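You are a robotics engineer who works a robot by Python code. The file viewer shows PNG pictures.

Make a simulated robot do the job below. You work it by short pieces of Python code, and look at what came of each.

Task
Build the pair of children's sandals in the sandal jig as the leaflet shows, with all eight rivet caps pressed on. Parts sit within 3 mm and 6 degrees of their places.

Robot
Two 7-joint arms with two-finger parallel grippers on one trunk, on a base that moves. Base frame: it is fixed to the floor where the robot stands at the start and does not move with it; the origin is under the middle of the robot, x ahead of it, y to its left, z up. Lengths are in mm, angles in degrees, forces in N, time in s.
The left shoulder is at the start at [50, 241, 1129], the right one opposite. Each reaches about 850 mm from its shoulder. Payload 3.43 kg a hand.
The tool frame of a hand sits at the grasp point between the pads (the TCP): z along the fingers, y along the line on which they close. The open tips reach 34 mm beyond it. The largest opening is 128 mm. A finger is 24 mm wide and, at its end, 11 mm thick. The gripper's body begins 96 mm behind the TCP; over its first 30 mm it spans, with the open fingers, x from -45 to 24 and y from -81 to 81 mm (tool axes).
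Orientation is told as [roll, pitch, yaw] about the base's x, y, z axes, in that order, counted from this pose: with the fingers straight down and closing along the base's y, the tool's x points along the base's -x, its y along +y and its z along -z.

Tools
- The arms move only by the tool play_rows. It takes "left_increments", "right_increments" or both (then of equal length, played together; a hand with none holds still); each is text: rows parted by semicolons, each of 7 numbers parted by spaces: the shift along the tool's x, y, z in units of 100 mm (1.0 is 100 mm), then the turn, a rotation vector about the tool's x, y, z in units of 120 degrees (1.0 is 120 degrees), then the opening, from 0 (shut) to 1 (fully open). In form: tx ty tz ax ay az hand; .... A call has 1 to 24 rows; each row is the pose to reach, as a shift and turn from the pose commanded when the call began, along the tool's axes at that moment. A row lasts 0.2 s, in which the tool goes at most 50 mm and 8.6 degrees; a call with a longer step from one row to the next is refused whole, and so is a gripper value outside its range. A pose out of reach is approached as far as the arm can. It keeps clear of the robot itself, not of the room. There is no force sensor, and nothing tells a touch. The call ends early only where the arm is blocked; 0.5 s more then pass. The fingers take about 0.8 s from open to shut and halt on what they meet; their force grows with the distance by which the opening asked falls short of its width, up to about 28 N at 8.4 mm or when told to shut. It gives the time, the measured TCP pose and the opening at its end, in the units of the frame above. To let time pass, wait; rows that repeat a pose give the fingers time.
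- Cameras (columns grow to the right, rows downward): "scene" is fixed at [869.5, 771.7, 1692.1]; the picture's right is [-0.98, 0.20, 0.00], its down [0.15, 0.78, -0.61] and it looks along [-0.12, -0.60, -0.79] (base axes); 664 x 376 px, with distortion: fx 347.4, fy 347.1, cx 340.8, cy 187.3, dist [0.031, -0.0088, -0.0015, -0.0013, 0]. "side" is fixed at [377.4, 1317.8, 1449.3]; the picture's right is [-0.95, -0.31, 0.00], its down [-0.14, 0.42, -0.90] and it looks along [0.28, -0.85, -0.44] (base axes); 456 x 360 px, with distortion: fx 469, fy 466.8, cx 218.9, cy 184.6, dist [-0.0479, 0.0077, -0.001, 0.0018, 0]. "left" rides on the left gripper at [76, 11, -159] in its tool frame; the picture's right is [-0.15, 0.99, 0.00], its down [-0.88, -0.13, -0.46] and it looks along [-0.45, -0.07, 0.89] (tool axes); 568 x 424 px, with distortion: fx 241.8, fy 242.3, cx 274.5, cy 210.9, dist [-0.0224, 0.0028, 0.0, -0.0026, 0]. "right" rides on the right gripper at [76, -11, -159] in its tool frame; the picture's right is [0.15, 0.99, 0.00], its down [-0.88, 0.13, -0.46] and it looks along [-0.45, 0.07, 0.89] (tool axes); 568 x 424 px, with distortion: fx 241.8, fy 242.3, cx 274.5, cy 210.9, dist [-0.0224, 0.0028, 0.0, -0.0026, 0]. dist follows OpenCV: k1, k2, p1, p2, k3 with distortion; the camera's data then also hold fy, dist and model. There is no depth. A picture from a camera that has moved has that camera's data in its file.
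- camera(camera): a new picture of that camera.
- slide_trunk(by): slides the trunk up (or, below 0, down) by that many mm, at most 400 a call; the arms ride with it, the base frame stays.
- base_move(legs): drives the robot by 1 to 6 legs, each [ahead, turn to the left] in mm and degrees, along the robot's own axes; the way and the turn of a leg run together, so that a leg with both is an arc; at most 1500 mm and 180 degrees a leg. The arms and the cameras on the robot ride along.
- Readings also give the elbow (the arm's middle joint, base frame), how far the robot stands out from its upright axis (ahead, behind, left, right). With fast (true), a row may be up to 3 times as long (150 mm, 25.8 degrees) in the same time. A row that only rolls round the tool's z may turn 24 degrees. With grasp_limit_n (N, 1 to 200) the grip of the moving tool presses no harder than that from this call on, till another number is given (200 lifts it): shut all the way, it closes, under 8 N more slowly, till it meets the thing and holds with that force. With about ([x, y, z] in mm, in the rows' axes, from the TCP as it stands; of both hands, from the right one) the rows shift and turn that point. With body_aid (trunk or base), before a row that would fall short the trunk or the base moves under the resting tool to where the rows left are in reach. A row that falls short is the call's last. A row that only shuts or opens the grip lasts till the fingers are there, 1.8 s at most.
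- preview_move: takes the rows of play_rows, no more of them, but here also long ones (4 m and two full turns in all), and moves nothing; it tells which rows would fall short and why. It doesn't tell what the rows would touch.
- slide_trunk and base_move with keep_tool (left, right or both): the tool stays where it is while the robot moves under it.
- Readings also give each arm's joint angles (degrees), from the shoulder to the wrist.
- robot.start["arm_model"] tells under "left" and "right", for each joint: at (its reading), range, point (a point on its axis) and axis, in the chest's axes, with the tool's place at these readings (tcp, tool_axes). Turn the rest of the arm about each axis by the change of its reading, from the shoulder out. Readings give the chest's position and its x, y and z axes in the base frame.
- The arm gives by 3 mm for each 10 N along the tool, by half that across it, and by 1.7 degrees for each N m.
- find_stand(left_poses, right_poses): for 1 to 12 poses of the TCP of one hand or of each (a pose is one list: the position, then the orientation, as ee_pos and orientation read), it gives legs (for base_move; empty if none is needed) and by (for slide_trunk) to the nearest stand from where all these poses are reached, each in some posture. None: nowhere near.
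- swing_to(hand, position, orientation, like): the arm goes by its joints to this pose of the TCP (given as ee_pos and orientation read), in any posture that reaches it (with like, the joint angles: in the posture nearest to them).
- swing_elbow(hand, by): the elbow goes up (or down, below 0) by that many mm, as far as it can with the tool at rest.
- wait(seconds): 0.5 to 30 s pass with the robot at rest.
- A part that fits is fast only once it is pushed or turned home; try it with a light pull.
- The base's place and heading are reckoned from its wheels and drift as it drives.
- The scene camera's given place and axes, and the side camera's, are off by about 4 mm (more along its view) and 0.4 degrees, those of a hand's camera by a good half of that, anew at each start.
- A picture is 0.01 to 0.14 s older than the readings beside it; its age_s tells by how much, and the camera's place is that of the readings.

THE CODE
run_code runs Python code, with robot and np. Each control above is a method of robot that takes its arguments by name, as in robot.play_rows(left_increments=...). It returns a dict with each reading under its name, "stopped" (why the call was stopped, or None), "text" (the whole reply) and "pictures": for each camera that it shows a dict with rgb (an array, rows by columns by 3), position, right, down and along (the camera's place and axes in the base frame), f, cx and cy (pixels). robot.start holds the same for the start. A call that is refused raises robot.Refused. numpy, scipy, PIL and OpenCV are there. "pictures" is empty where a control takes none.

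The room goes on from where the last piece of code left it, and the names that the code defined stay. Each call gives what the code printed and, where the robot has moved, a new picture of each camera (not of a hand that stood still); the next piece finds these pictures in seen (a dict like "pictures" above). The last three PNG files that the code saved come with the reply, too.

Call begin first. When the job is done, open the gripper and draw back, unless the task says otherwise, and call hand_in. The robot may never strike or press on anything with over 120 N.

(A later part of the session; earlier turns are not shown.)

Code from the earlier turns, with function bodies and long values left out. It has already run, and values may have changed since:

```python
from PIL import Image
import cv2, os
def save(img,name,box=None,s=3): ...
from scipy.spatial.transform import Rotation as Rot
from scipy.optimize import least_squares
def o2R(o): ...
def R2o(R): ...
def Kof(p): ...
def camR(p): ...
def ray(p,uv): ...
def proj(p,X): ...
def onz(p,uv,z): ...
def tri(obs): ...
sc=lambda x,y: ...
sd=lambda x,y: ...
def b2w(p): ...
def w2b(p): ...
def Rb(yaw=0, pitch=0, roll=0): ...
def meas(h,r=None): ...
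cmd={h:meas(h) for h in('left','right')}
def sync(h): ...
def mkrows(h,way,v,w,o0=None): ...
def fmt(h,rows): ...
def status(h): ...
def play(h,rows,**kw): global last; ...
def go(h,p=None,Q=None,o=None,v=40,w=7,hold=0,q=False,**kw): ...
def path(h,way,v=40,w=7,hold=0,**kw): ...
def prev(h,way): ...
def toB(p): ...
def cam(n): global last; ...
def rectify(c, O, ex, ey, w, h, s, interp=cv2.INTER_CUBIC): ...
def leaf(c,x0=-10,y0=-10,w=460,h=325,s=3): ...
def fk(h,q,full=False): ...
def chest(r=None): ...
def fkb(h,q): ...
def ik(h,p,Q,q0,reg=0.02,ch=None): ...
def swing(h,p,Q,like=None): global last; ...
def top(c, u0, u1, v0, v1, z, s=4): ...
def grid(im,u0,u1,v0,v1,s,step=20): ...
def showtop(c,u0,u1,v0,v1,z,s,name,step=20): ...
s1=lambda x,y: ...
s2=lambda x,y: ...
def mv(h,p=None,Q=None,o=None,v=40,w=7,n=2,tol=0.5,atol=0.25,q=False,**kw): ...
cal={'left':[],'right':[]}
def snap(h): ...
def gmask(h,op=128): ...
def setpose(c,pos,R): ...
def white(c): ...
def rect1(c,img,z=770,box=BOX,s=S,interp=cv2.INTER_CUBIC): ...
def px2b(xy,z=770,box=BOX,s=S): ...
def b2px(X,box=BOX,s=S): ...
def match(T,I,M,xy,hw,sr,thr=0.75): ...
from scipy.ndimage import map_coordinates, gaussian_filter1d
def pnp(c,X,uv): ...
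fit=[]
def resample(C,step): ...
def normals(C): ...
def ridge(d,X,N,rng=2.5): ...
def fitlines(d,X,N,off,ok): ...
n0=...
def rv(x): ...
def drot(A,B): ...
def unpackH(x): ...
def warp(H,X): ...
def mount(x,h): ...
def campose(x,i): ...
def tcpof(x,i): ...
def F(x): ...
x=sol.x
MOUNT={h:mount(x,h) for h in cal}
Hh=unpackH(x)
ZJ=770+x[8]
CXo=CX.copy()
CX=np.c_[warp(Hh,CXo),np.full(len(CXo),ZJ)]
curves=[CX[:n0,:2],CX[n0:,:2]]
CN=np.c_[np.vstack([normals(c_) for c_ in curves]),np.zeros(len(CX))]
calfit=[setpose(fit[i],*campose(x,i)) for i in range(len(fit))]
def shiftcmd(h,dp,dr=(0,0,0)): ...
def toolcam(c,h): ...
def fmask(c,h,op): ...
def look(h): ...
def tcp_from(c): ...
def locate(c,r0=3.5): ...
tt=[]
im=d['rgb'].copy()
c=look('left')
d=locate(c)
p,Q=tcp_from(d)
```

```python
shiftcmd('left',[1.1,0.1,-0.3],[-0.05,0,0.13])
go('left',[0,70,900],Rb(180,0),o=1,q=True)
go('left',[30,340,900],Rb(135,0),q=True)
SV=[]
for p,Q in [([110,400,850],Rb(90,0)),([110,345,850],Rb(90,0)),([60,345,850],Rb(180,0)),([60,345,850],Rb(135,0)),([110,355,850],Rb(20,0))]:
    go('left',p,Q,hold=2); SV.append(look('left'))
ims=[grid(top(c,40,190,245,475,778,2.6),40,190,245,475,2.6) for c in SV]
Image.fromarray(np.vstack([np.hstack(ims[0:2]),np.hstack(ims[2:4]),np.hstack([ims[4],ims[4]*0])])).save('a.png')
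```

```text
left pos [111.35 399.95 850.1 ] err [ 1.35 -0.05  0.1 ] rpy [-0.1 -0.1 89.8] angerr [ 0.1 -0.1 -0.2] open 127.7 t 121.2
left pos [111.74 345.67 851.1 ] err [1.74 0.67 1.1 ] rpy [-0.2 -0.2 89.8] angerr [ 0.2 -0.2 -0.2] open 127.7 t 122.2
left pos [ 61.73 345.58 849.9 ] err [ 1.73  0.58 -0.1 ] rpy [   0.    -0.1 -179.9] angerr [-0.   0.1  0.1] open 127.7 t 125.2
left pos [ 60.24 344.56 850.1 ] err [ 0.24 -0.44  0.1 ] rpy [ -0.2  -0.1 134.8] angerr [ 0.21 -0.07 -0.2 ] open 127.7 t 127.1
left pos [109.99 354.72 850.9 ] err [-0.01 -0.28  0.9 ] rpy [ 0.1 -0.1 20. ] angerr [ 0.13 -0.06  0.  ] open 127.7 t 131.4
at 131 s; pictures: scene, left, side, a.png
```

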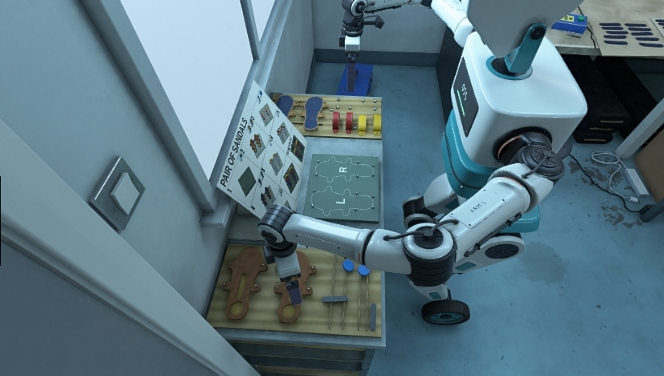

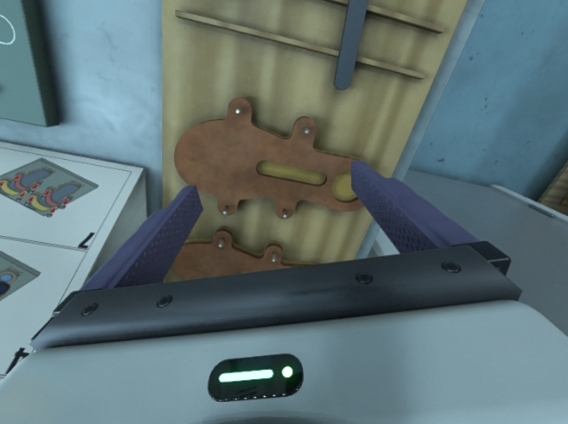

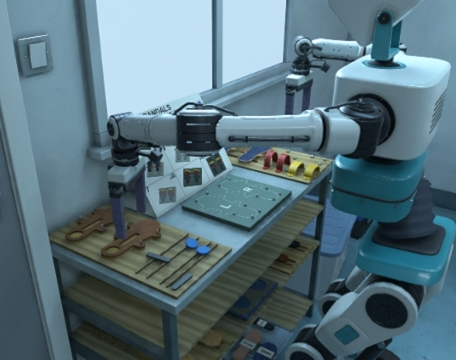

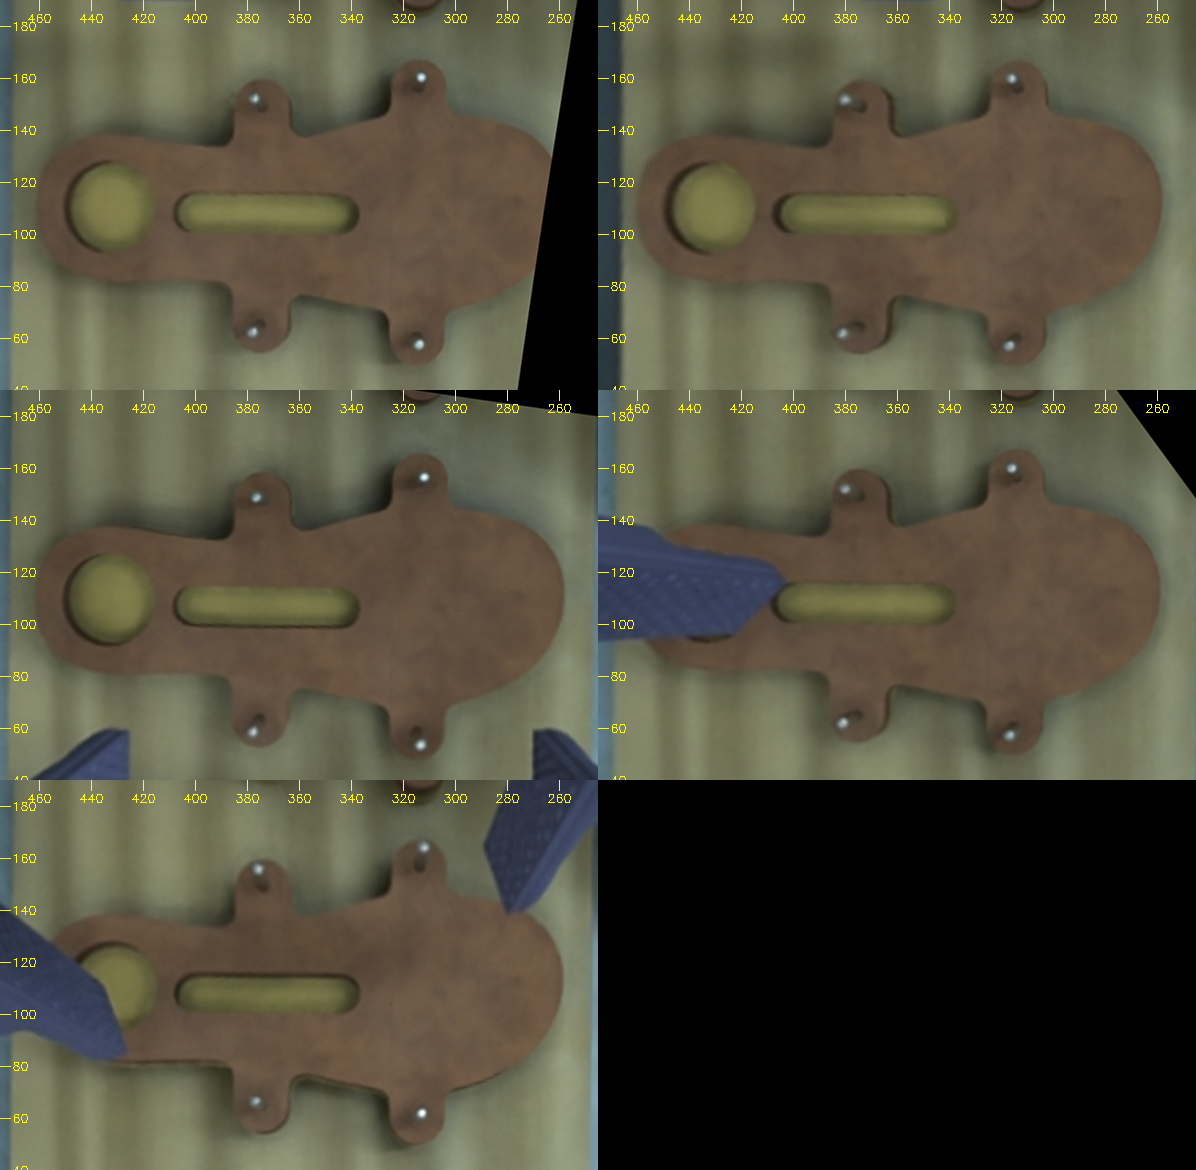

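```python
def mkT(R,t): T_=np.eye(4);T_[:3,:3]=R;T_[:3,3]=t;return T_
def ap(T_,X): return np.array(X,float)@T_[:3,:3].T+T_[:3,3]
def Rz(a): return Rot.from_euler('z',a,degrees=True).as_matrix()
def yawof(T_): return np.degrees(np.arctan2(T_[1,0],T_[0,0]))
def nrmrays(c,uv):
    n=cv2.undistortPoints(np.array(uv,float).reshape(-1,1,2),Kof(c),np.array(c['dist'],float)).reshape(-1,2); return np.c_[n,np.ones(len(n))]
def edges(c,img,X,N,rng,thr,sig=0.5):
    """strongest fall of img along N"""
    t=np.arange(-rng-1,rng+1.01,0.1); T_=np.cross([0,0,1.],N); prof=0
    for a in(-0.7,0,0.7):
        pts=X[:,None]+N[:,None]*t[None,:,None]+a*T_[:,None]; uv=proj(c,pts.reshape(-1,3))
        prof=prof+map_coordinates(img,[uv[:,1],uv[:,0]],order=1,mode='nearest').reshape(len(X),-1)/3
    mk=map_coordinates(c['M'],[uv[:,1],uv[:,0]],order=0,mode='constant').reshape(len(X),-1).min(1)>0
    g=-gaussian_filter1d(prof,sig/0.1,axis=1,order=1,mode='nearest')*10
    gi=g[:,10:-10]; k=gi.argmax(1)+10; gm=g[np.arange(len(X)),k]
    w=np.clip(g-0.6*gm[:,None],0,None)*(np.abs(np.arange(len(t))[None]-k[:,None])<=12)
    off=(w*t).sum(1)/(w.sum(1)+1e-12)
    return off,mk&(gm>thr)&(k>10)&(k<len(t)-11)
def brown(c):
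    a=cv2.GaussianBlur(c['rgb'].astype(np.float32),(0,0),0.5); return (a[...,0]-a[...,1])/(a.sum(2)+30)*3
def fitpart(vs,feat,X,N,T0,rngs=(6,3,2,1.5),thr=0.02,dof='uvzy',grow=True,g0=0,away=0.05,verbose=True):
    T_=T0.copy(); g=g0; F_=[feat(c) for c in vs]
    for rr in rngs:
        Xw=ap(T_,X+g*N); Nw=N@T_[:3,:3].T; ob=[]
        for c,f_ in zip(vs,F_):
            off,ok=edges(c,f_,Xw,Nw,rr,thr)
            vd=c['position']-Xw; vd/=np.linalg.norm(vd,axis=1,keepdims=True); ok&=(vd*Nw).sum(1)<away
            Y=Xw[ok]+Nw[ok]*off[ok,None]; ob.append((c['position'],Y-c['position'],ok))
        cen=Xw.mean(0)
        def mk(x):
            y=dict(zip(dof,x)); R=Rot.from_rotvec(np.array([y.get('r',0),y.get('p',0),y.get('y',0)])/60).as_matrix()
            return mkT(R,cen-R@cen+[y.get('u',0),y.get('v',0),y.get('z',0)])@T_
        def f(x):
            Ti=np.linalg.inv(mk(x)); gg=g+(x[-1] if grow else 0); out=[]
            for p,dd,ok in ob:
                pl=ap(Ti,p); dl=dd@Ti[:3,:3].T; Y=pl+dl*((X[ok,2]-pl[2])/dl[:,2])[:,None]
                out.append(((Y-X[ok])*N[ok]).sum(1)-gg)
            return np.r_[np.concatenate(out),1e-3*x]
        s=least_squares(f,np.zeros(len(dof)+grow),loss='soft_l1',f_scale=0.3); T_=mk(s.x); g+=s.x[-1] if grow else 0
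    if verbose: print('fit t',T_[:3,3],'rpy',Rot.from_matrix(T_[:3,:3]).as_euler('xyz',degrees=True),'grow %.2f'%g,'med %.2f'%np.median(np.abs(s.fun)),'p90 %.2f'%np.percentile(np.abs(s.fun),90),'n',[int(o[2].sum()) for o in ob])
    return T_,g
# tab circles of the jig outline
def circfit(Pn):
    k=np.linalg.lstsq(np.c_[2*Pn,np.ones(len(Pn))],(Pn**2).sum(1),rcond=None)[0]; return k[:2],np.sqrt(k[2]+k[0]**2+k[1]**2)
TAB={}
for nm,C in zip('LR',curves):
    tb=[]
    for (ua,ub) in[(20,55),(-38,-5)]:
        S_=C[(C[:,0]>ua)&(C[:,0]<ub)]
        for sg in(1,-1):
            e=(S_[:,1]*sg).max(); cc,rr=circfit(S_[S_[:,1]*sg>e-9]); tb.append(cc); print(nm,cc,round(rr,2))
    TAB[nm]=np.array(tb)
JT={};OUT={}
for nm,C in zip('LR',curves):
    tb=TAB[nm]; dv=(tb[0]-tb[1])+(tb[2]-tb[3]); a=np.degrees(np.arctan2(-dv[0],dv[1]))
    JT[nm]=mkT(Rz(a),[*tb.mean(0),ZJ]); Xl=ap(np.linalg.inv(JT[nm]),np.c_[C,np.full(len(C),ZJ)]); OUT[nm]=(Xl,np.c_[normals(Xl[:,:2]),np.zeros(len(Xl))])
    print(nm,JT[nm][:3,3],a,ap(np.linalg.inv(JT[nm]),np.c_[tb,np.full(4,ZJ)])[:,:2].tolist(),Xl[:,0].min(),Xl[:,0].max())
for nm in 'LR':
    Ts_,g=fitpart(SV,brown,*OUT[nm],mkT(Rz(-90),[107.5,343.5,779]))
```

```text
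L [ 37.01 123.4 ] 9.39
L [35.98 27.8 ] 9.4
L [-22.82 120.07] 9.4
L [-23.69  36.42] 9.4
R [ 35.58 -10.02] 9.36
R [  34.62 -105.72] 9.36
R [-24.23 -17.36] 9.37
R [ -25.1  -101.03] 9.38
L [  6.62  76.92 777.98] -0.6076733383597469 [[29.89466699920799, 46.796873617781515], [29.87723872852207, -48.80877867543594], [-29.894666999207992, 42.83603346387403], [-29.877238728522073, -40.82412840621956]] -114.3604572655161 84.10801423997144
R [  5.22 -58.53 777.98] -0.5849912728273546 [[29.868315332036598, 48.8148808203855], [29.88077926869156, -46.88097245616837], [-29.8683153320366, 40.86968589172492], [-29.880779268691565, -42.80359425594205]] -114.31783281796965 84.08818342763938
fit t [109.16 344.49 779.23] rpy [  0.     0.   -91.04] grow 1.38 med 0.56 p90 1.23 n [132, 97, 131, 92, 79]
fit t [107.31 344.41 779.4 ] rpy [  0.     0.   -90.49] grow 1.37 med 0.36 p90 0.90 n [212, 199, 232, 191, 137]
at 131 s; pictures: none, as the robot has not moved
```

```python
XS,NS=OUT['R']; XS=XS+1.4*NS
for it in range(3):
    offs=[];TV=[]
    for c in SV:
        Tv,_=fitpart([c],brown,XS,NS,Ts_,rngs=(3,2,1.5),dof='uvzy',grow=False,verbose=it==2); TV.append(Tv)
        Xw=ap(Tv,XS);Nw=NS@Tv[:3,:3].T; off,ok=edges(c,brown(c),Xw,Nw,2.5,0.02)
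        vd=c['position']-Xw; vd/=np.linalg.norm(vd,axis=1,keepdims=True); ok&=(vd*Nw).sum(1)<0.12
        offs.append(np.where(ok,off,np.nan))
    import warnings; warnings.simplefilter('ignore')
    m=gaussian_filter1d(np.nan_to_num(np.nanmedian(offs,0)),0.7,mode='wrap'); XS=XS+NS*m[:,None]; NS=np.c_[normals(XS[:,:2]),np.zeros(len(XS))]
def partview(c,T_,box=(-125,95,-70,70),s=5,z=0):
    return rectify(c,ap(T_,[box[1],box[3],z]),-T_[:3,1],-T_[:3,0],box[3]-box[2],box[1]-box[0],s)
def dots(im,X,box,s,col=(0,255,0),r=1):
    for x_,y_ in b2px(X,box,s): cv2.circle(im,(int(round(x_*8)),int(round(y_*8))),int(r*8),col,-1 if r<=1.5 else 1,cv2.LINE_AA,3)
    return im
bx=(-125,95,-70,70)
a=partview(SV[1],TV[1]); a=dots(np.clip(a*1.6,0,255).astype(np.uint8),XS,bx,5); a=dots(a,OUT['R'][0],bx,5,(255,255,255))
b=np.clip(partview(SV[2],TV[2])*1.6,0,255).astype(np.uint8)
Image.fromarray(np.hstack([grid(a,*bx,5,10),grid(b,*bx,5,10)])).save('a.png')
ims=[dots(top(d,-125,110,-130,10,ZJ,4),CX,(-125,110,-130,10),4,(255,0,0),0.6) for d in(calfit[10],calfit[19])]
Image.fromarray(np.hstack([grid(i_,-125,110,-130,10,4,10) for i_ in ims])).save('b.png')
```

```text
fit t [107.61 344.6  778.98] rpy [  0.     0.   -90.46] grow 0.00 med 0.07 p90 0.21 n [213]
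fit t [107.26 343.67 779.29] rpy [  0.    0.  -90.5] grow 0.00 med 0.08 p90 0.30 n [200]
fit t [106.51 344.41 779.84] rpy [  0.     0.   -90.77] grow 0.00 med 0.07 p90 0.23 n [230]
fit t [107.71 344.54 779.1 ] rpy [  0.     0.   -90.51] grow 0.00 med 0.07 p90 0.26 n [194]
fit t [107.46 344.47 778.38] rpy [  0.     0.   -90.44] grow 0.00 med 0.08 p90 0.40 n [140]
at 131 s; pictures: a.png, b.png
```

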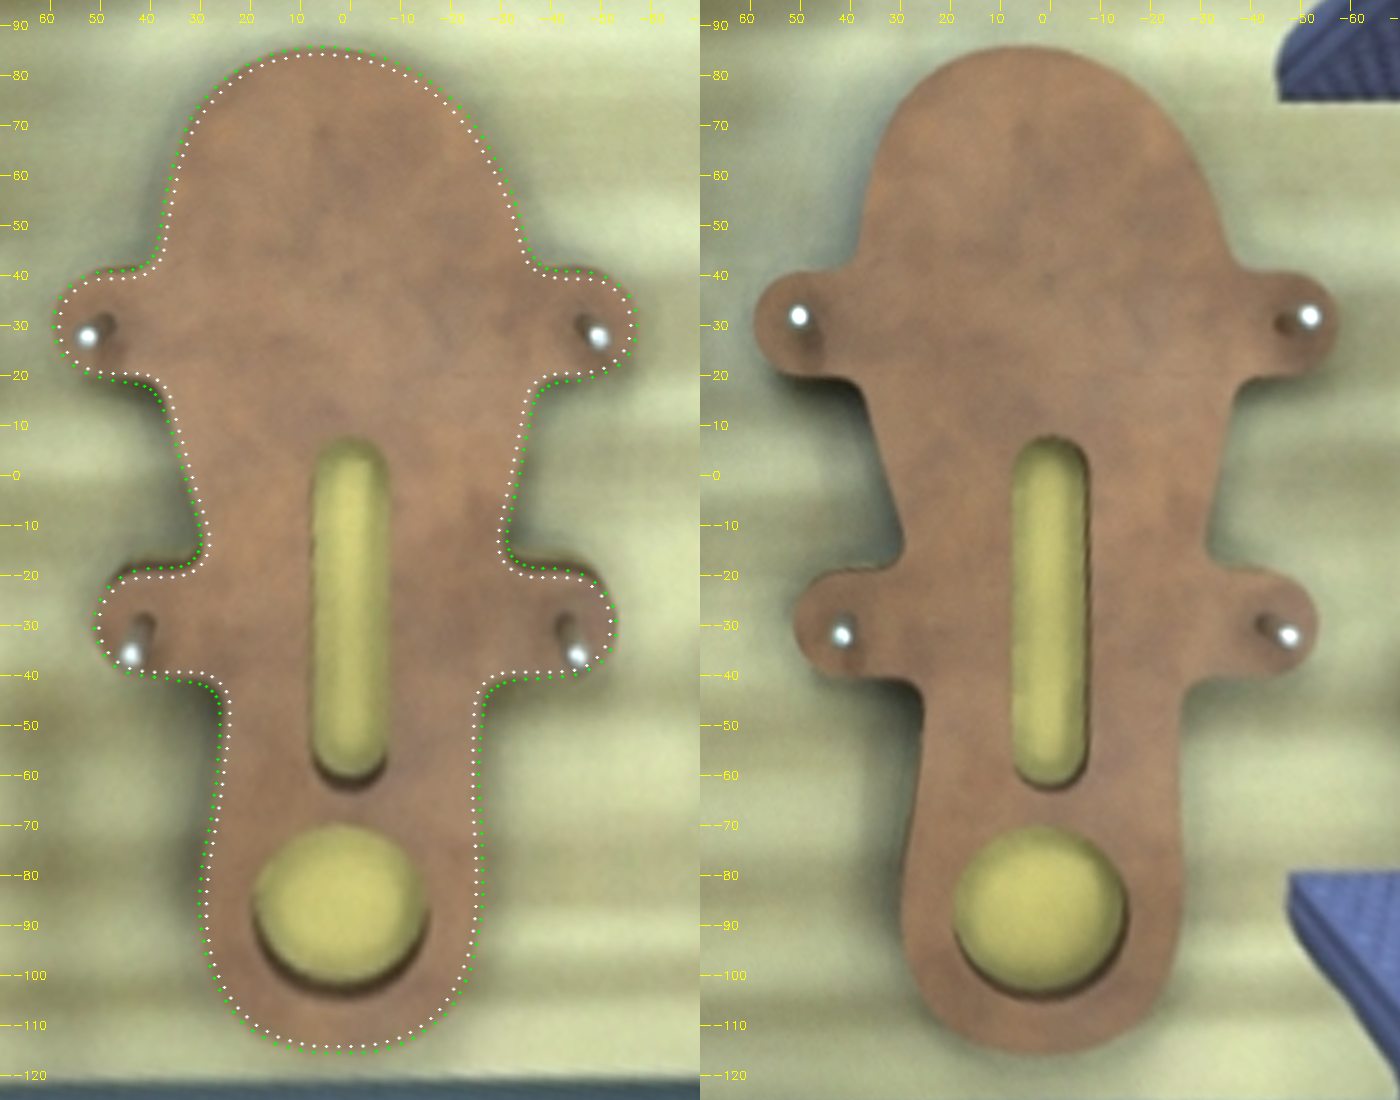

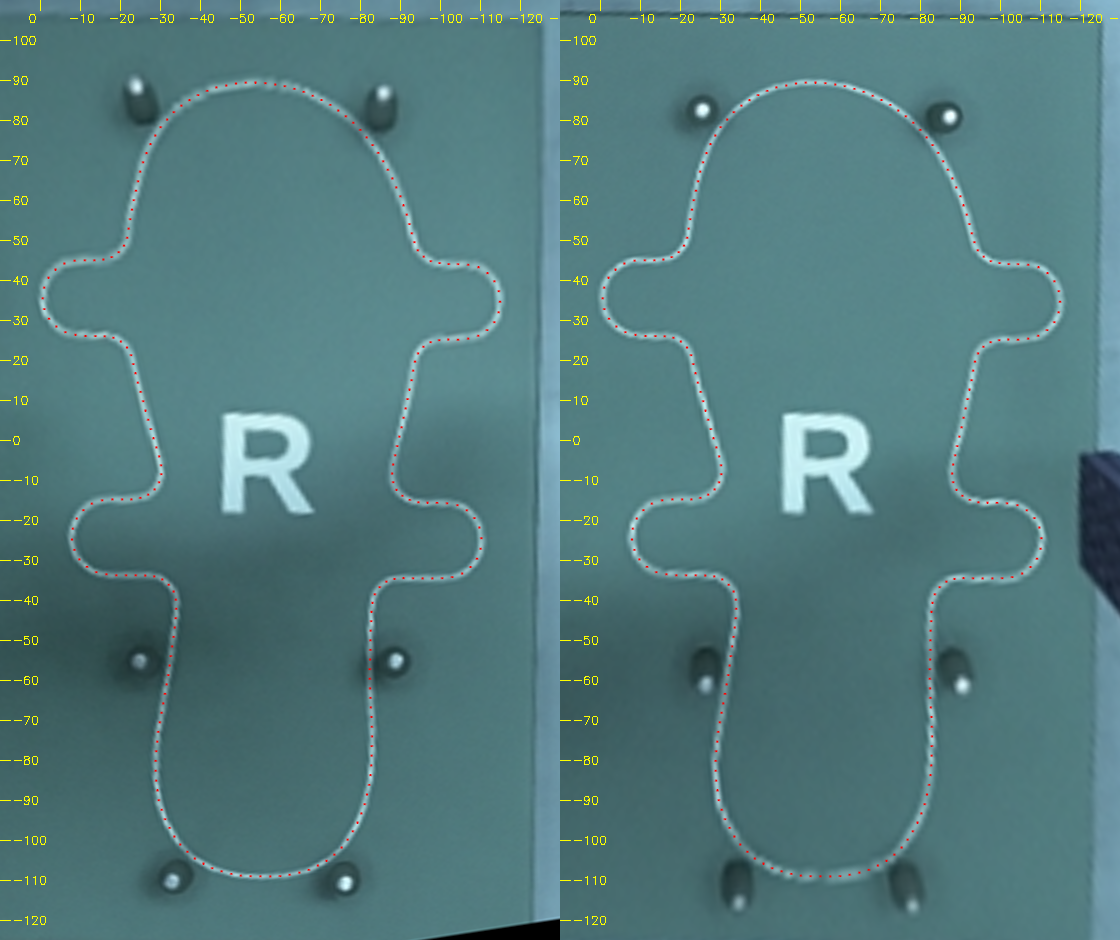

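```python
K_=1.004; JC=(JT['L'][:3,3]+JT['R'][:3,3])/2
CX=JC+(CX-JC)*K_; XS=XS*K_
for nm in 'LR': JT[nm][:3,3]=JC+(JT[nm][:3,3]-JC)*K_; OUT[nm]=(OUT[nm][0]*K_,OUT[nm][1])
for h,dz in(('left',-0.15),('right',0.4)):
    tip=np.array([0,0,34.]); MOUNT[h]=(tip+(MOUNT[h][0]-[0,0,dz]-tip)*K_,MOUNT[h][1])
print(MOUNT['left'][0],MOUNT['right'][0])
mir=np.array([1,-1,1.]); SOLE={'R':(XS,NS),'L':(XS*mir,NS*mir)}
POST={'R':np.array([[30,49,0],[30,-47,0],[-30,41,0],[-30,-43,0.]])}; POST['L']=POST['R']*mir
T1=TV[0].copy(); g=ap(T1,[-2,0,0]); Qg=Rb(yawof(T1)+180)
go('left',[g[0],g[1],850],Qg,o=92/128,hold=2)
go('left',[g[0],g[1],825],hold=2)
c=look('left'); T1,_=fitpart([c],brown,*SOLE['R'],T1,grow=False)
g=ap(T1,[-2,0,0]); Qg=Rb(yawof(T1)+180)
zs=[]
for z in [812,807,805,804,803,802,801,800,799]:
    go('left',[g[0],g[1],z],Qg,hold=2,q=True); c=look('left'); Tv,_=fitpart([c],brown,*SOLE['R'],T1,rngs=(3,2,1.5),grow=False,verbose=False)
    zs.append(z-Tv[2,3]); print(z,Tv[:3,3],'tcp above sole top %.2f'%zs[-1],'read',meas('left')[0]-cmd['left'][0])
    if len(zs)>3 and zs[-3]-zs[-1]<0.5: break
go('left',[g[0],g[1],z+5],hold=2)
save(look('left')['rgb'],'a.png',(100,20,460,280),3)
```

```text
[  74.11   11.49 -156.94] [  78.59   -8.04 -159.49]
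left pos [108.01 347.69 850.1 ] err [0.38 1.09 0.1 ] rpy [-0.2 -0.4 89.5] angerr [ 0.4  -0.2  -0.04] open 91.9 t 133.9
left pos [107.89 346.93 825.1 ] err [0.27 0.34 0.1 ] rpy [-0.3 -0.3 89.3] angerr [ 0.3  -0.3  -0.24] open 91.9 t 134.5
fit t [107.83 344.6  779.42] rpy [  0.     0.   -90.49] grow 0.00 med 0.14 p90 0.40 n [174]
812 [107.95 344.23 779.65] tcp above sole top 32.35 read [ 0.49 -0.58  0.6 ]
807 [106.91 344.48 779.58] tcp above sole top 27.42 read [1.43 0.18 1.2 ]
805 [107.4  344.45 780.01] tcp above sole top 24.99 read [-0.05 -0.1  -1.7 ]
804 [107.34 344.72 779.07] tcp above sole top 24.93 read [ 0.  -0.3 -0.7]
803 [107.27 344.7  779.  ] tcp above sole top 24.00 read [ 1.46 -0.33  1.3 ]
802 [107.32 344.79 778.42] tcp above sole top 23.58 read [ 0.9  -0.58  0.6 ]
801 [107.33 344.8  777.54] tcp above sole top 23.46 read [ 0.9  -0.58  1.5 ]
800 [107.36 344.79 776.6 ] tcp above sole top 23.40 read [ 1.   -0.55  2.4 ]
left pos [107.42 346.4  806.5 ] err [-0.44 -0.21  1.5 ] rpy [-0.2 -0.3 89.3] angerr [ 0.3  -0.2  -0.21] open 92.0 t 140.8
at 141 s; pictures: scene, left, side, a.png
```

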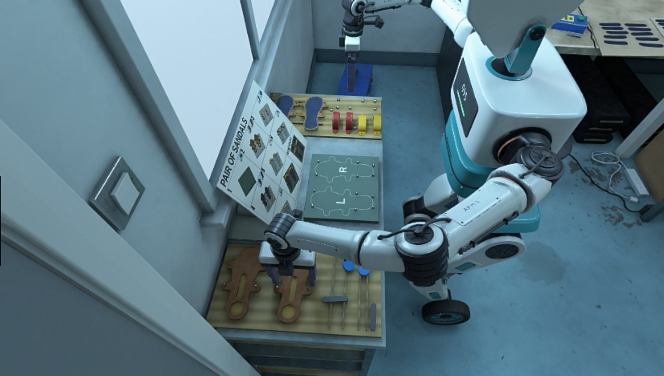

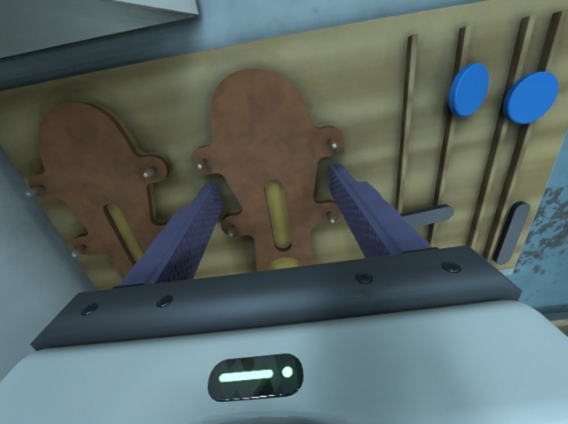

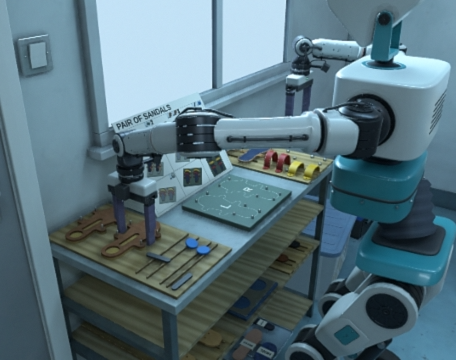

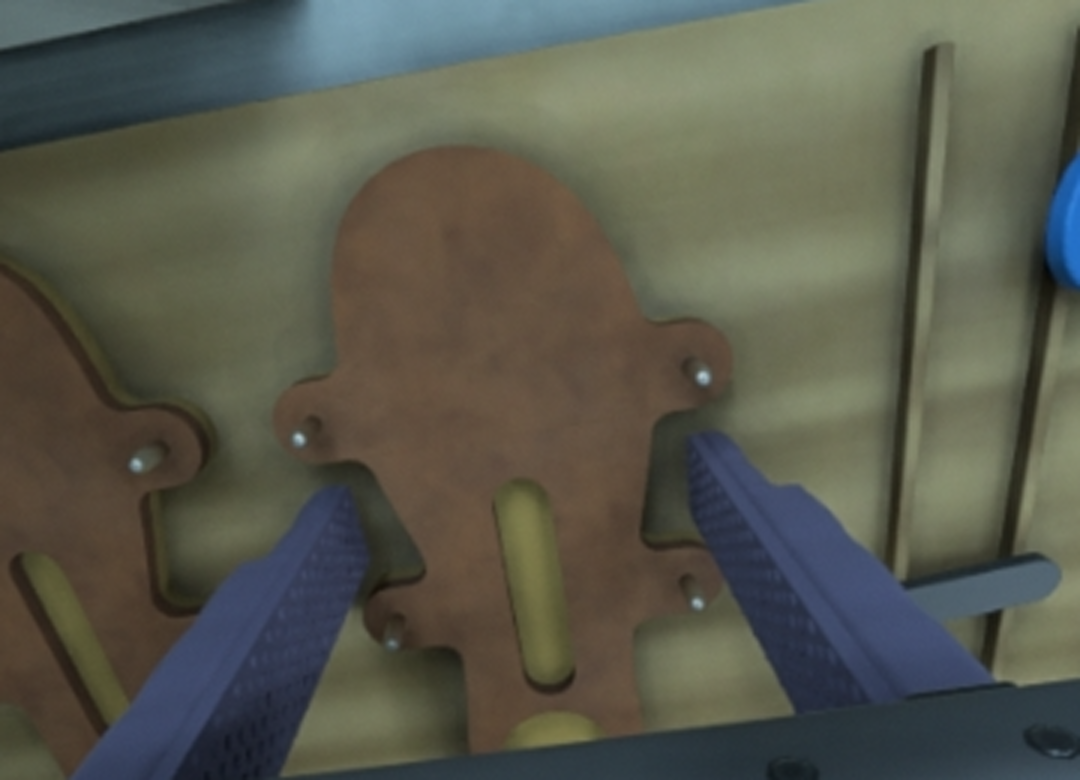

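```python
ZT=768.3
go('left',[g[0],g[1],804],hold=1,q=True)
go('left',o=0,hold=4)
c=look('left'); Tv,_=fitpart([c],brown,*SOLE['R'],T1,grow=False,dof='uvzyrp')
go('left',[g[0],g[1],815],v=8,q=True)
go('left',[g[0],g[1],860],v=20,hold=1)
def toolT(h): return mkT(cmd[h][1],cmd[h][0])
Tin0=np.linalg.inv(mkT(cmd['left'][1],[g[0],g[1],804]))@Tv
c=look('left'); Tv,_=fitpart([c],brown,*SOLE['R'],toolT('left')@Tin0,grow=False,dof='uvzyrp')
Tin=np.linalg.inv(toolT('left'))@Tv; print(Tin0,Tin)
im=np.clip(partview(c,Tv)*1.5,0,255).astype(np.uint8); Image.fromarray(dots(im,SOLE['R'][0],bx,5)).save('a.png')
```

```text
left pos [107.47 345.79 805.4 ] err [-0.38 -0.81  1.4 ] rpy [-0.2 -0.2 89.3] angerr [ 0.2  -0.2  -0.21] open 70.7 t 142.9
fit t [108.08 344.9  778.7 ] rpy [  0.29  -0.05 -90.67] grow 0.00 med 0.14 p90 0.47 n [118]
left pos [107.73 346.38 860.8 ] err [-0.12 -0.23  0.8 ] rpy [ 0.  -0.2 89.4] angerr [ 0.2  -0.   -0.11] open 0.0 t 145.2
fit t [104.35 338.37 888.96] rpy [-34.9   24.41 -83.2 ] grow 0.00 med 0.10 p90 0.49 n [21]
[[ 1.    0.   -0.    1.7 ]
 [ 0.   -1.    0.01 -0.25]
 [-0.   -0.01 -1.   25.3 ]
 [ 0.    0.    0.    1.  ]] [[  0.9   -0.34   0.26   8.26]
 [ -0.12  -0.78  -0.61   3.43]
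 [  0.41   0.52  -0.75 -28.96]
 [  0.     0.     0.     1.  ]]
at 145 s; pictures: scene, left, side, a.png
```

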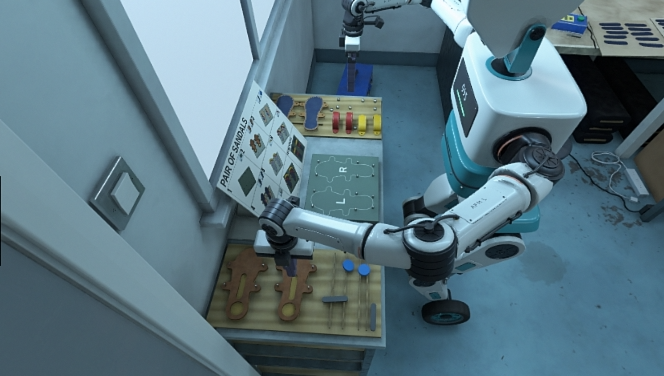

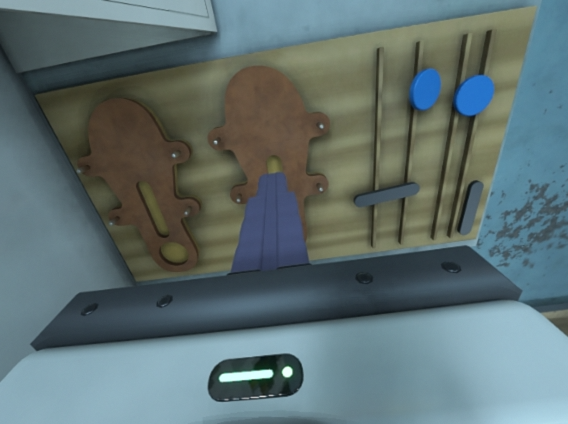

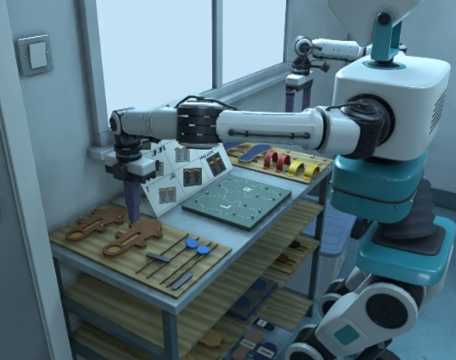

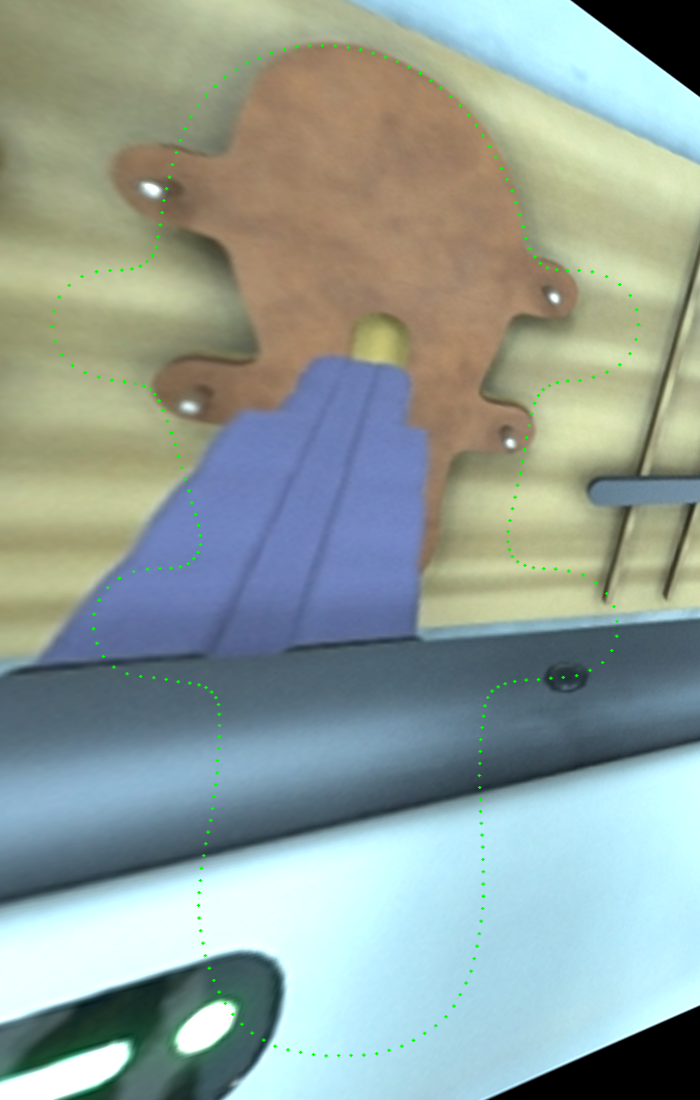

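```python
go('left',o=92/128,hold=3)
c=look('left'); T1,_=fitpart([c],brown,*SOLE['R'],T1,grow=False)
g=ap(T1,[-4,0,0]); Qg=Rb(yawof(T1)+180)
go('left',[g[0],g[1],815],Qg,q=True); go('left',[g[0],g[1],803.3],Qg,v=6,hold=2)
go('left',o=0,hold=2); 
Tv=T1; ims=[]
for dz in [0,0,2,4,6]:
    go('left',[g[0],g[1],803.3+dz],hold=3,q=True)
    c=look('left'); print(dz,c['open'],end=' '); Tv,_=fitpart([c],brown,*SOLE['R'],Tv,grow=False,dof='uvzyrp'); ims.append(c['rgb'][50:280,170:390])
save(np.hstack([ims[0],ims[-1]]),'a.png',None,3)
```

```text
left pos [107.73 346.38 860.8 ] err [-0.12 -0.23  0.8 ] rpy [ 0.  -0.2 89.4] angerr [ 0.2  -0.   -0.11] open 92.3 t 147.0
fit t [107.17 339.56 778.34] rpy [  0.     0.   -91.12] grow 0.00 med 0.12 p90 0.36 n [213]
left pos [110.34 342.72 805.1 ] err [ 3.1  -0.84  1.8 ] rpy [-0.1 -0.1 88.9] angerr [ 0.1  -0.1   0.02] open 92.3 t 148.7
left pos [110.1  342.86 804.9 ] err [ 2.85 -0.7   1.6 ] rpy [ 0.  -0.1 88.9] angerr [ 0.1  -0.    0.02] open 69.4 t 149.9
0 69.4 fit t [107.45 339.37 778.4 ] rpy [  0.68   0.09 -91.23] grow 0.00 med 0.14 p90 0.43 n [128]
0 69.4 fit t [107.46 339.41 778.39] rpy [  0.54  -0.13 -91.26] grow 0.00 med 0.15 p90 0.49 n [128]
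2 69.4 fit t [107.45 339.37 780.5 ] rpy [  0.38   0.07 -91.21] grow 0.00 med 0.13 p90 0.51 n [128]
4 69.4 fit t [107.47 339.31 782.64] rpy [  0.65   0.43 -91.22] grow 0.00 med 0.16 p90 0.52 n [129]
6 68.5 fit t [107.65 336.72 784.5 ] rpy [  0.57   0.29 -91.4 ] grow 0.00 med 0.12 p90 0.37 n [132]
at 154 s; pictures: scene, left, side, a.png
```

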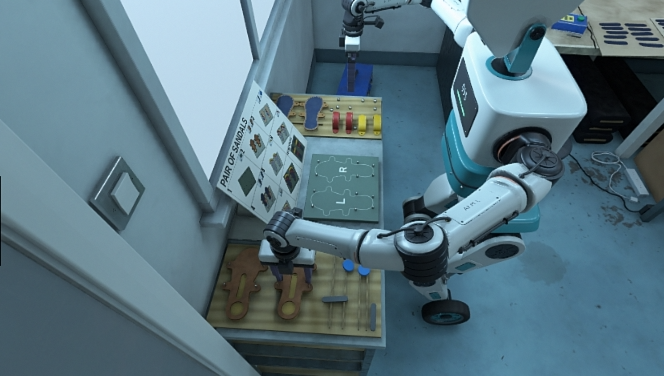

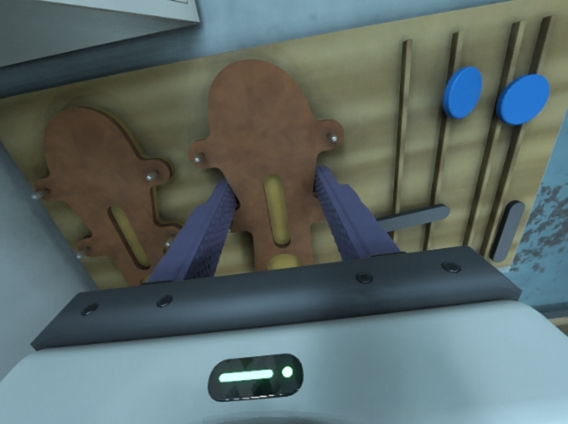

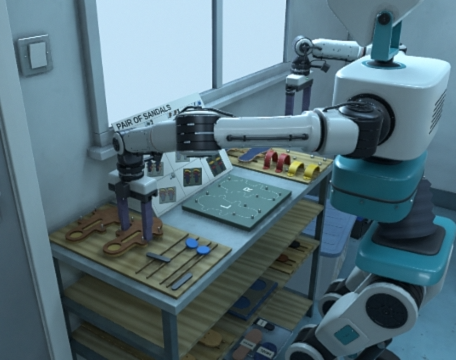

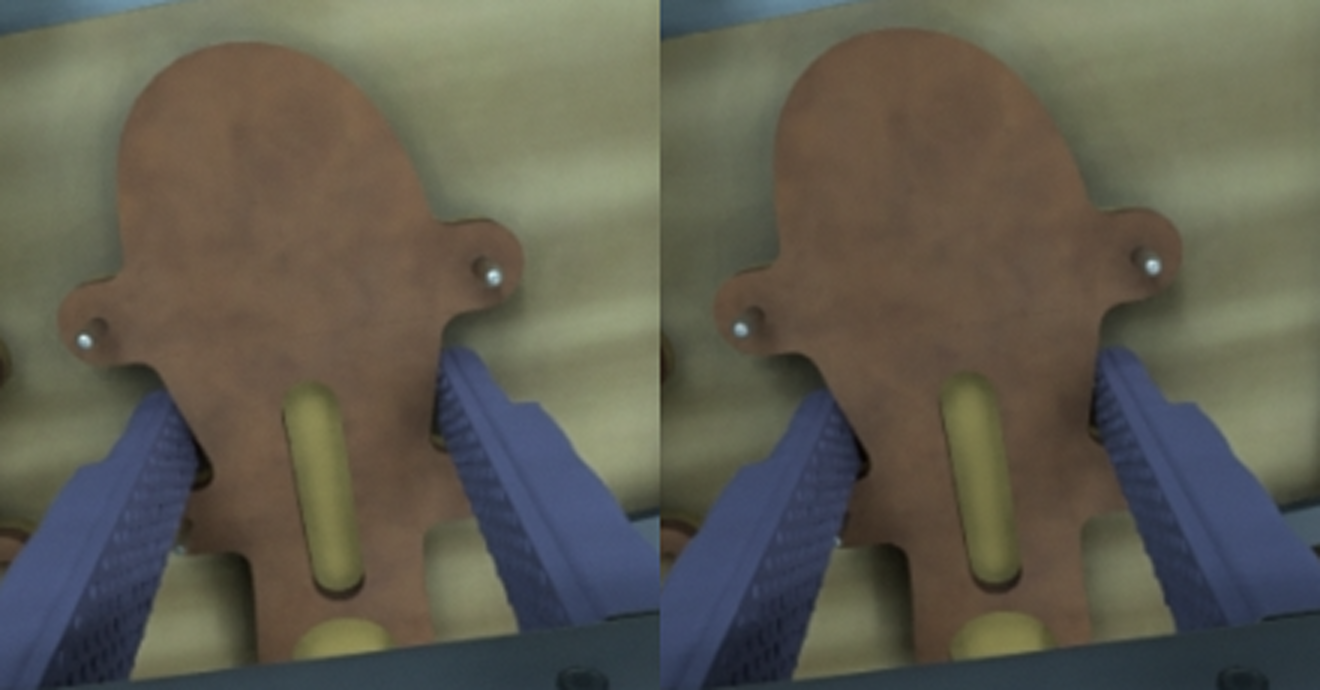

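```python
def inhand(h,model,Tin,feat=brown,dof='uvzyrp',**kw):
    c=look(h); Tv,_=fitpart([c],feat,*model,toolT(h)@Tin,grow=False,dof=dof,verbose=False,**kw); Ti=np.linalg.inv(toolT(h))@Tv
    print('open',c['open'],'in hand',Ti[:3,3],'rpy',Rot.from_matrix(Tv[:3,:3]).as_euler('xyz',degrees=True)); return Ti,c
Tin=np.linalg.inv(toolT('left'))@Tv
for k in range(3):
    last=robot.wait(seconds=1.5); Tin,c=inhand('left',SOLE['R'],Tin)
for dz in [8,5,9,6,10]:
    go('left',[g[0],g[1],803.3+dz],hold=1,q=True); Tin,c=inhand('left',SOLE['R'],Tin)
```

```text
open 68.4 in hand [ 6.84 -0.53 24.79] rpy [  0.69   0.38 -91.43]
open 68.4 in hand [ 6.83 -0.49 24.84] rpy [  0.67   0.32 -91.4 ]
open 68.4 in hand [ 6.83 -0.47 24.75] rpy [  0.76   0.37 -91.4 ]
open 68.4 in hand [ 6.83 -0.52 24.78] rpy [  0.51   0.22 -91.44]
open 68.4 in hand [ 6.85 -0.52 24.9 ] rpy [  0.76   0.32 -91.45]
open 68.4 in hand [ 6.83 -0.48 24.78] rpy [  0.6    0.26 -91.39]
open 68.4 in hand [ 6.81 -0.48 24.9 ] rpy [  0.67   0.15 -91.43]
open 68.4 in hand [ 6.81 -0.49 24.79] rpy [  0.65   0.3  -91.39]
at 162 s; pictures: scene, left, side
```

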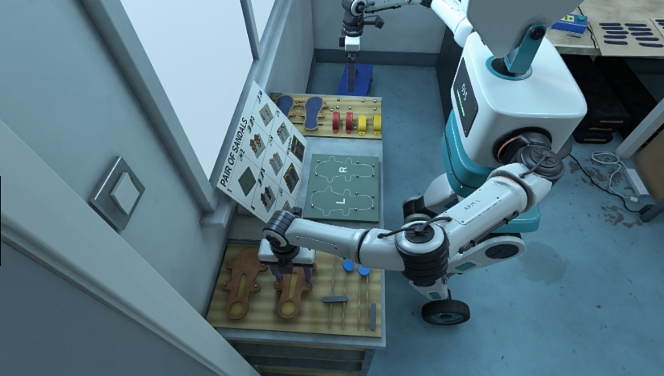

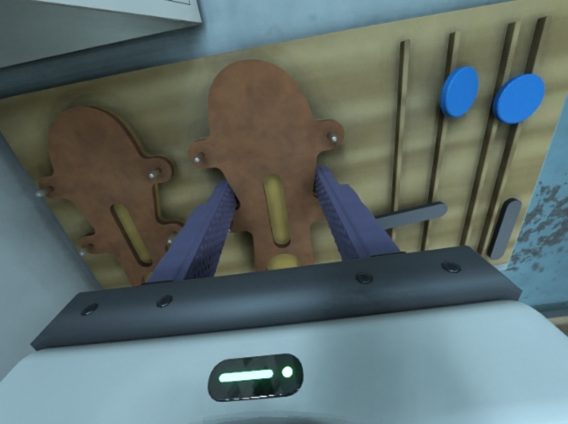

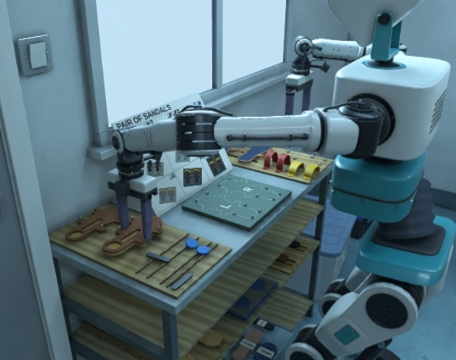

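```python
go('left',[g[0]-15,g[1],814],v=8,q=True); Tin,c=inhand('left',SOLE['R'],Tin)
go('left',[g[0]-15,g[1],836],v=6,q=True); Tin,c=inhand('left',SOLE['R'],Tin)
go('left',[50,320,836],Rb(135),v=12,w=4,q=True); Tin,c=inhand('left',SOLE['R'],Tin)
if c['open']>60:
    go('left',[0,200,836],Rb(179.4),v=12,w=4,q=True); Tin,c=inhand('left',SOLE['R'],Tin)
```

```text
open 68.4 in hand [ 6.82 -0.41 24.92] rpy [  0.6    0.14 -91.33]
open 68.4 in hand [ 6.77 -0.38 26.24] rpy [  0.53  -0.72 -91.17]
open 68.4 in hand [ 6.9  -0.43 25.67] rpy [  1.67   0.21 -45.3 ]
open 68.4 in hand [ 6.69 -0.66 26.19] rpy [ 0.7  -0.77 -0.9 ]
at 169 s; pictures: scene, left, side
```

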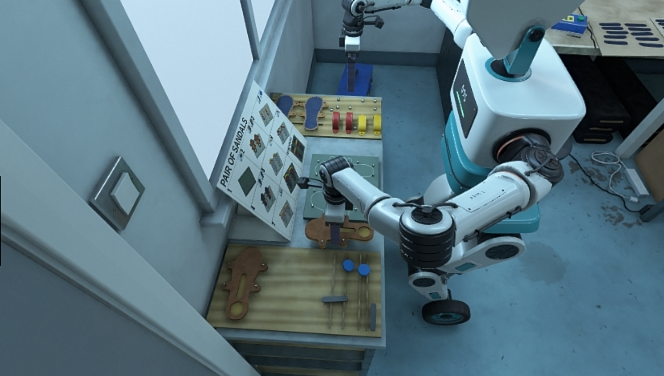

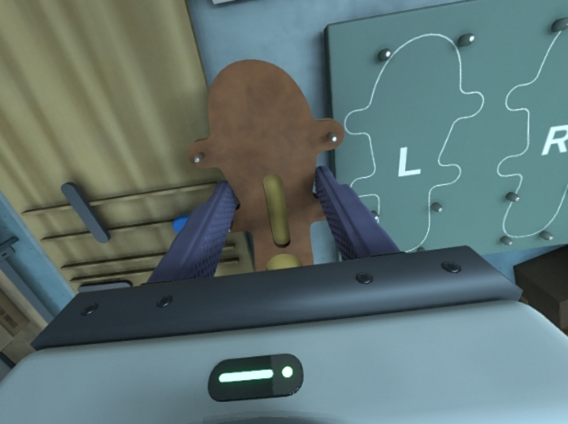

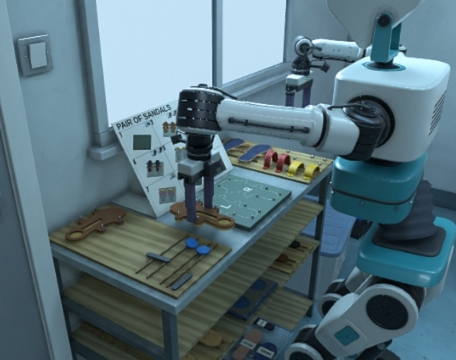

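```python
TinR=mkT(np.diag([1,-1,-1.])@np.eye(3),[6.8,-0.47,24.8]); 
TinR[:3,:3]=Rb(178.88).T@Rz(-1.40)
def maskpart(c,T_,X,grow=3,th=11):
    pts=np.vstack([ap(T_,X),ap(T_,X-[0,0,th])]); m=np.zeros_like(c['M'])
    for Y in(ap(T_,X),ap(T_,X-[0,0,th]),ap(T_,X-[0,0,th/2])): cv2.fillPoly(m,[proj(c,Y).round().astype(np.int32)],255)
    m=cv2.dilate(m,np.ones((2*grow+1,2*grow+1),np.uint8)); d=dict(c); d['M']=np.where(m>0,0,c['M']).astype(np.uint8); return d
def tool_for(Tpart,Tin): Tt=Tpart@np.linalg.inv(Tin); return Tt[:3,3],Tt[:3,:3]
def up(T_,dz): T2=T_.copy(); T2[2,3]+=dz; return T2
p,Q=tool_for(up(JT['R'],11+22),TinR); print(p,R2o(Q))
go('left',p,Q,v=12,w=4,hold=2)
c=look('left'); d=locate(maskpart(c,toolT('left')@TinR,SOLE['R'][0])); pt,Qt=tcp_from(d); print(pt-p,drot(Qt,Q),d['rms'])
Tin,c=inhand('left',SOLE['R'],TinR)
im=top(d,-125,110,-130,140,ZJ,4); Image.fromarray(dots(im,CX,(-125,110,-130,140),4,(255,0,0),0.6)).save('a.png')
```

```text
[ -1.59 -59.24 835.78] [  0.    0.  179.7]
left pos [ -3.33 -59.8  835.9 ] err [-1.75 -0.57  0.12] rpy [  0.2  -0.1 179.6] angerr [-0.2   0.1  -0.09] open 68.4 t 174.0
[-0.92 -1.2   0.4 ] [-0.22  0.07 -0.05] (0.051, 170)
open 68.4 in hand [ 6.95 -0.48 25.7 ] rpy [ 0.26 -0.72 -0.44]
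at 174 s; pictures: scene, left, side, a.png
```

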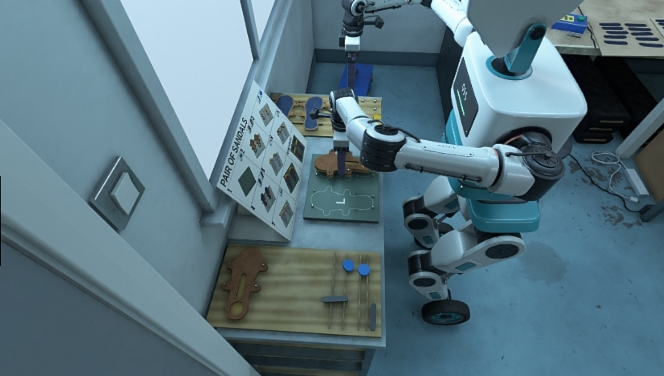

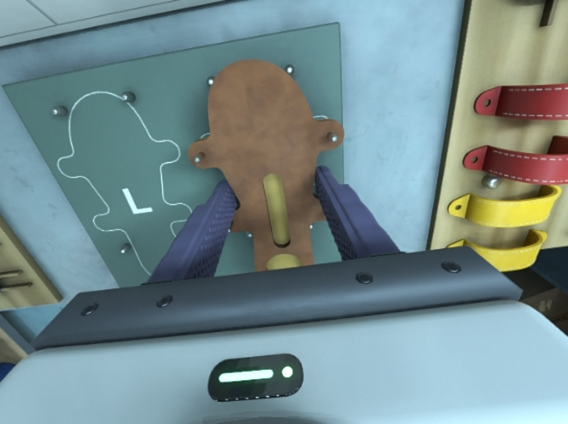

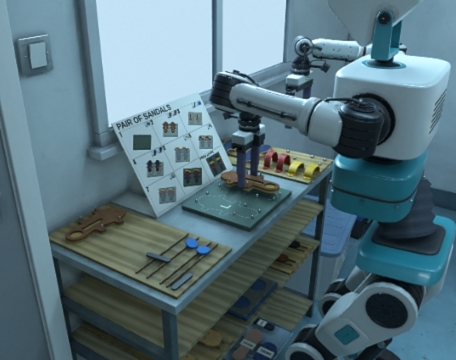

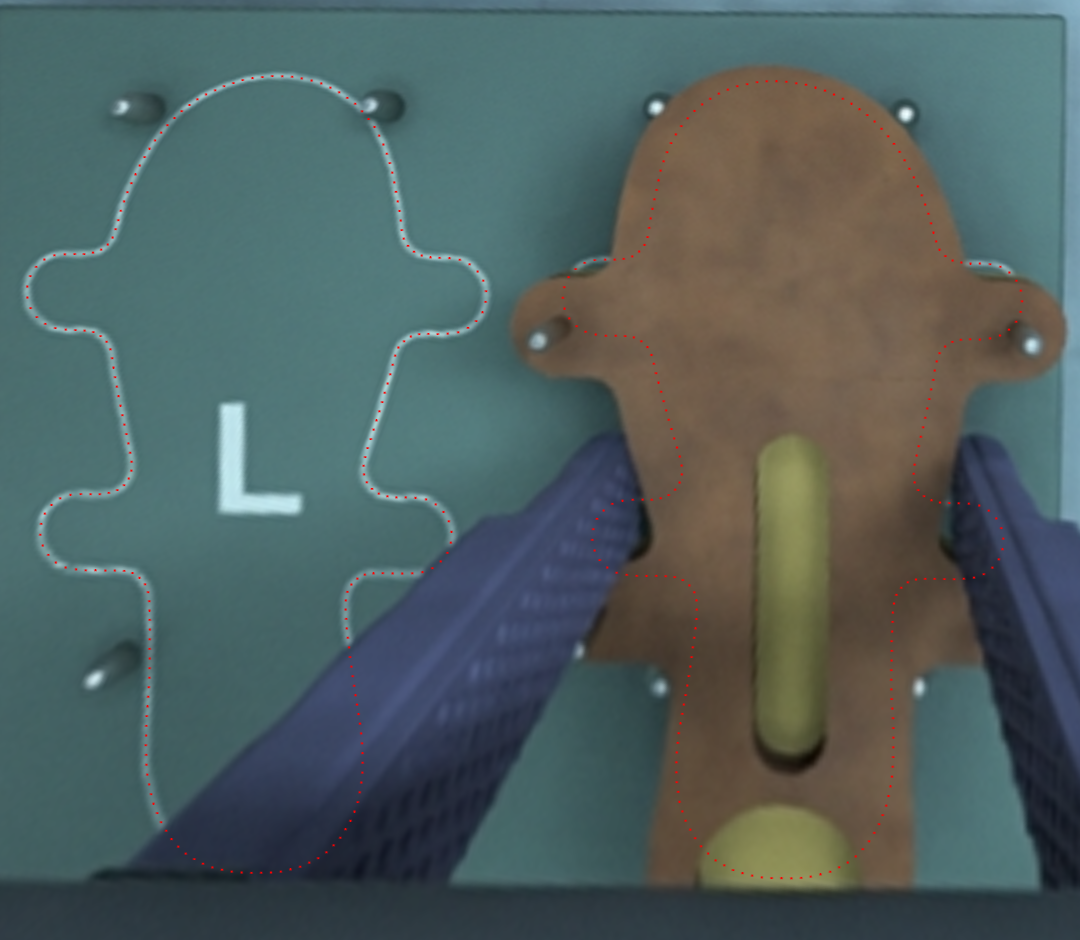

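```python
def servo(h,p,Q,loc,n=3,tol=0.55,v=6,gain=1.0,zc=True):
    for i in range(n):
        go(h,p,Q,v=v,hold=1,q=True); d=loc(look(h)); pt,Qt=tcp_from(d); e=pt-p; a=drot(Qt,Q)
        print('  z %.1f err'%p[2],e,a,d.get('rms'))
        if (np.abs(e[:2]).max()<tol and abs(a[2])<0.2) or i==n-1: break
        shiftcmd(h,e*gain*[1,1,zc],a*[0,0,1])
    return d
locR=lambda c: locate(maskpart(c,toolT('left')@TinR,SOLE['R'][0]))
shiftcmd('left',pt-p,[-0.15,0.05,-0.05])
for dz in [15,10,6,3]:
    p,Q=tool_for(up(JT['R'],11+dz),TinR); d=servo('left',p,Q,locR,n=3 if dz>8 else 1,v=4); Tin,c=inhand('left',SOLE['R'],TinR)
```

```text
z 828.8 err [-0.49  0.48  0.04] [ 0.3   0.02 -0.15] (0.037, 169)
open 68.4 in hand [ 6.97 -0.45 25.34] rpy [ 0.13 -0.62 -0.43]
  z 823.8 err [-0.23  0.68  0.75] [ 0.16  0.06 -0.09] (0.045, 168)
  z 823.8 err [-0.14  0.75 -1.07] [ 0.21  0.06 -0.08] (0.046, 167)
  z 823.8 err [-0.06 -0.31  0.79] [ 0.18  0.09 -0.06] (0.049, 169)
open 68.4 in hand [ 6.99 -0.44 25.29] rpy [ 0.15 -0.56 -0.43]
  z 819.8 err [ 1.11  0.02 -0.17] [ 0.3   0.02 -0.04] (0.038, 167)
open 68.4 in hand [ 7.   -0.44 25.35] rpy [ 0.13 -0.59 -0.41]
  z 816.8 err [0.06 0.   0.35] [ 0.33  0.02 -0.09] (0.042, 167)
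open 68.4 in hand [ 7.03 -0.44 25.31] rpy [ 0.22 -0.5  -0.43]
at 178 s; pictures: scene, left, side
```

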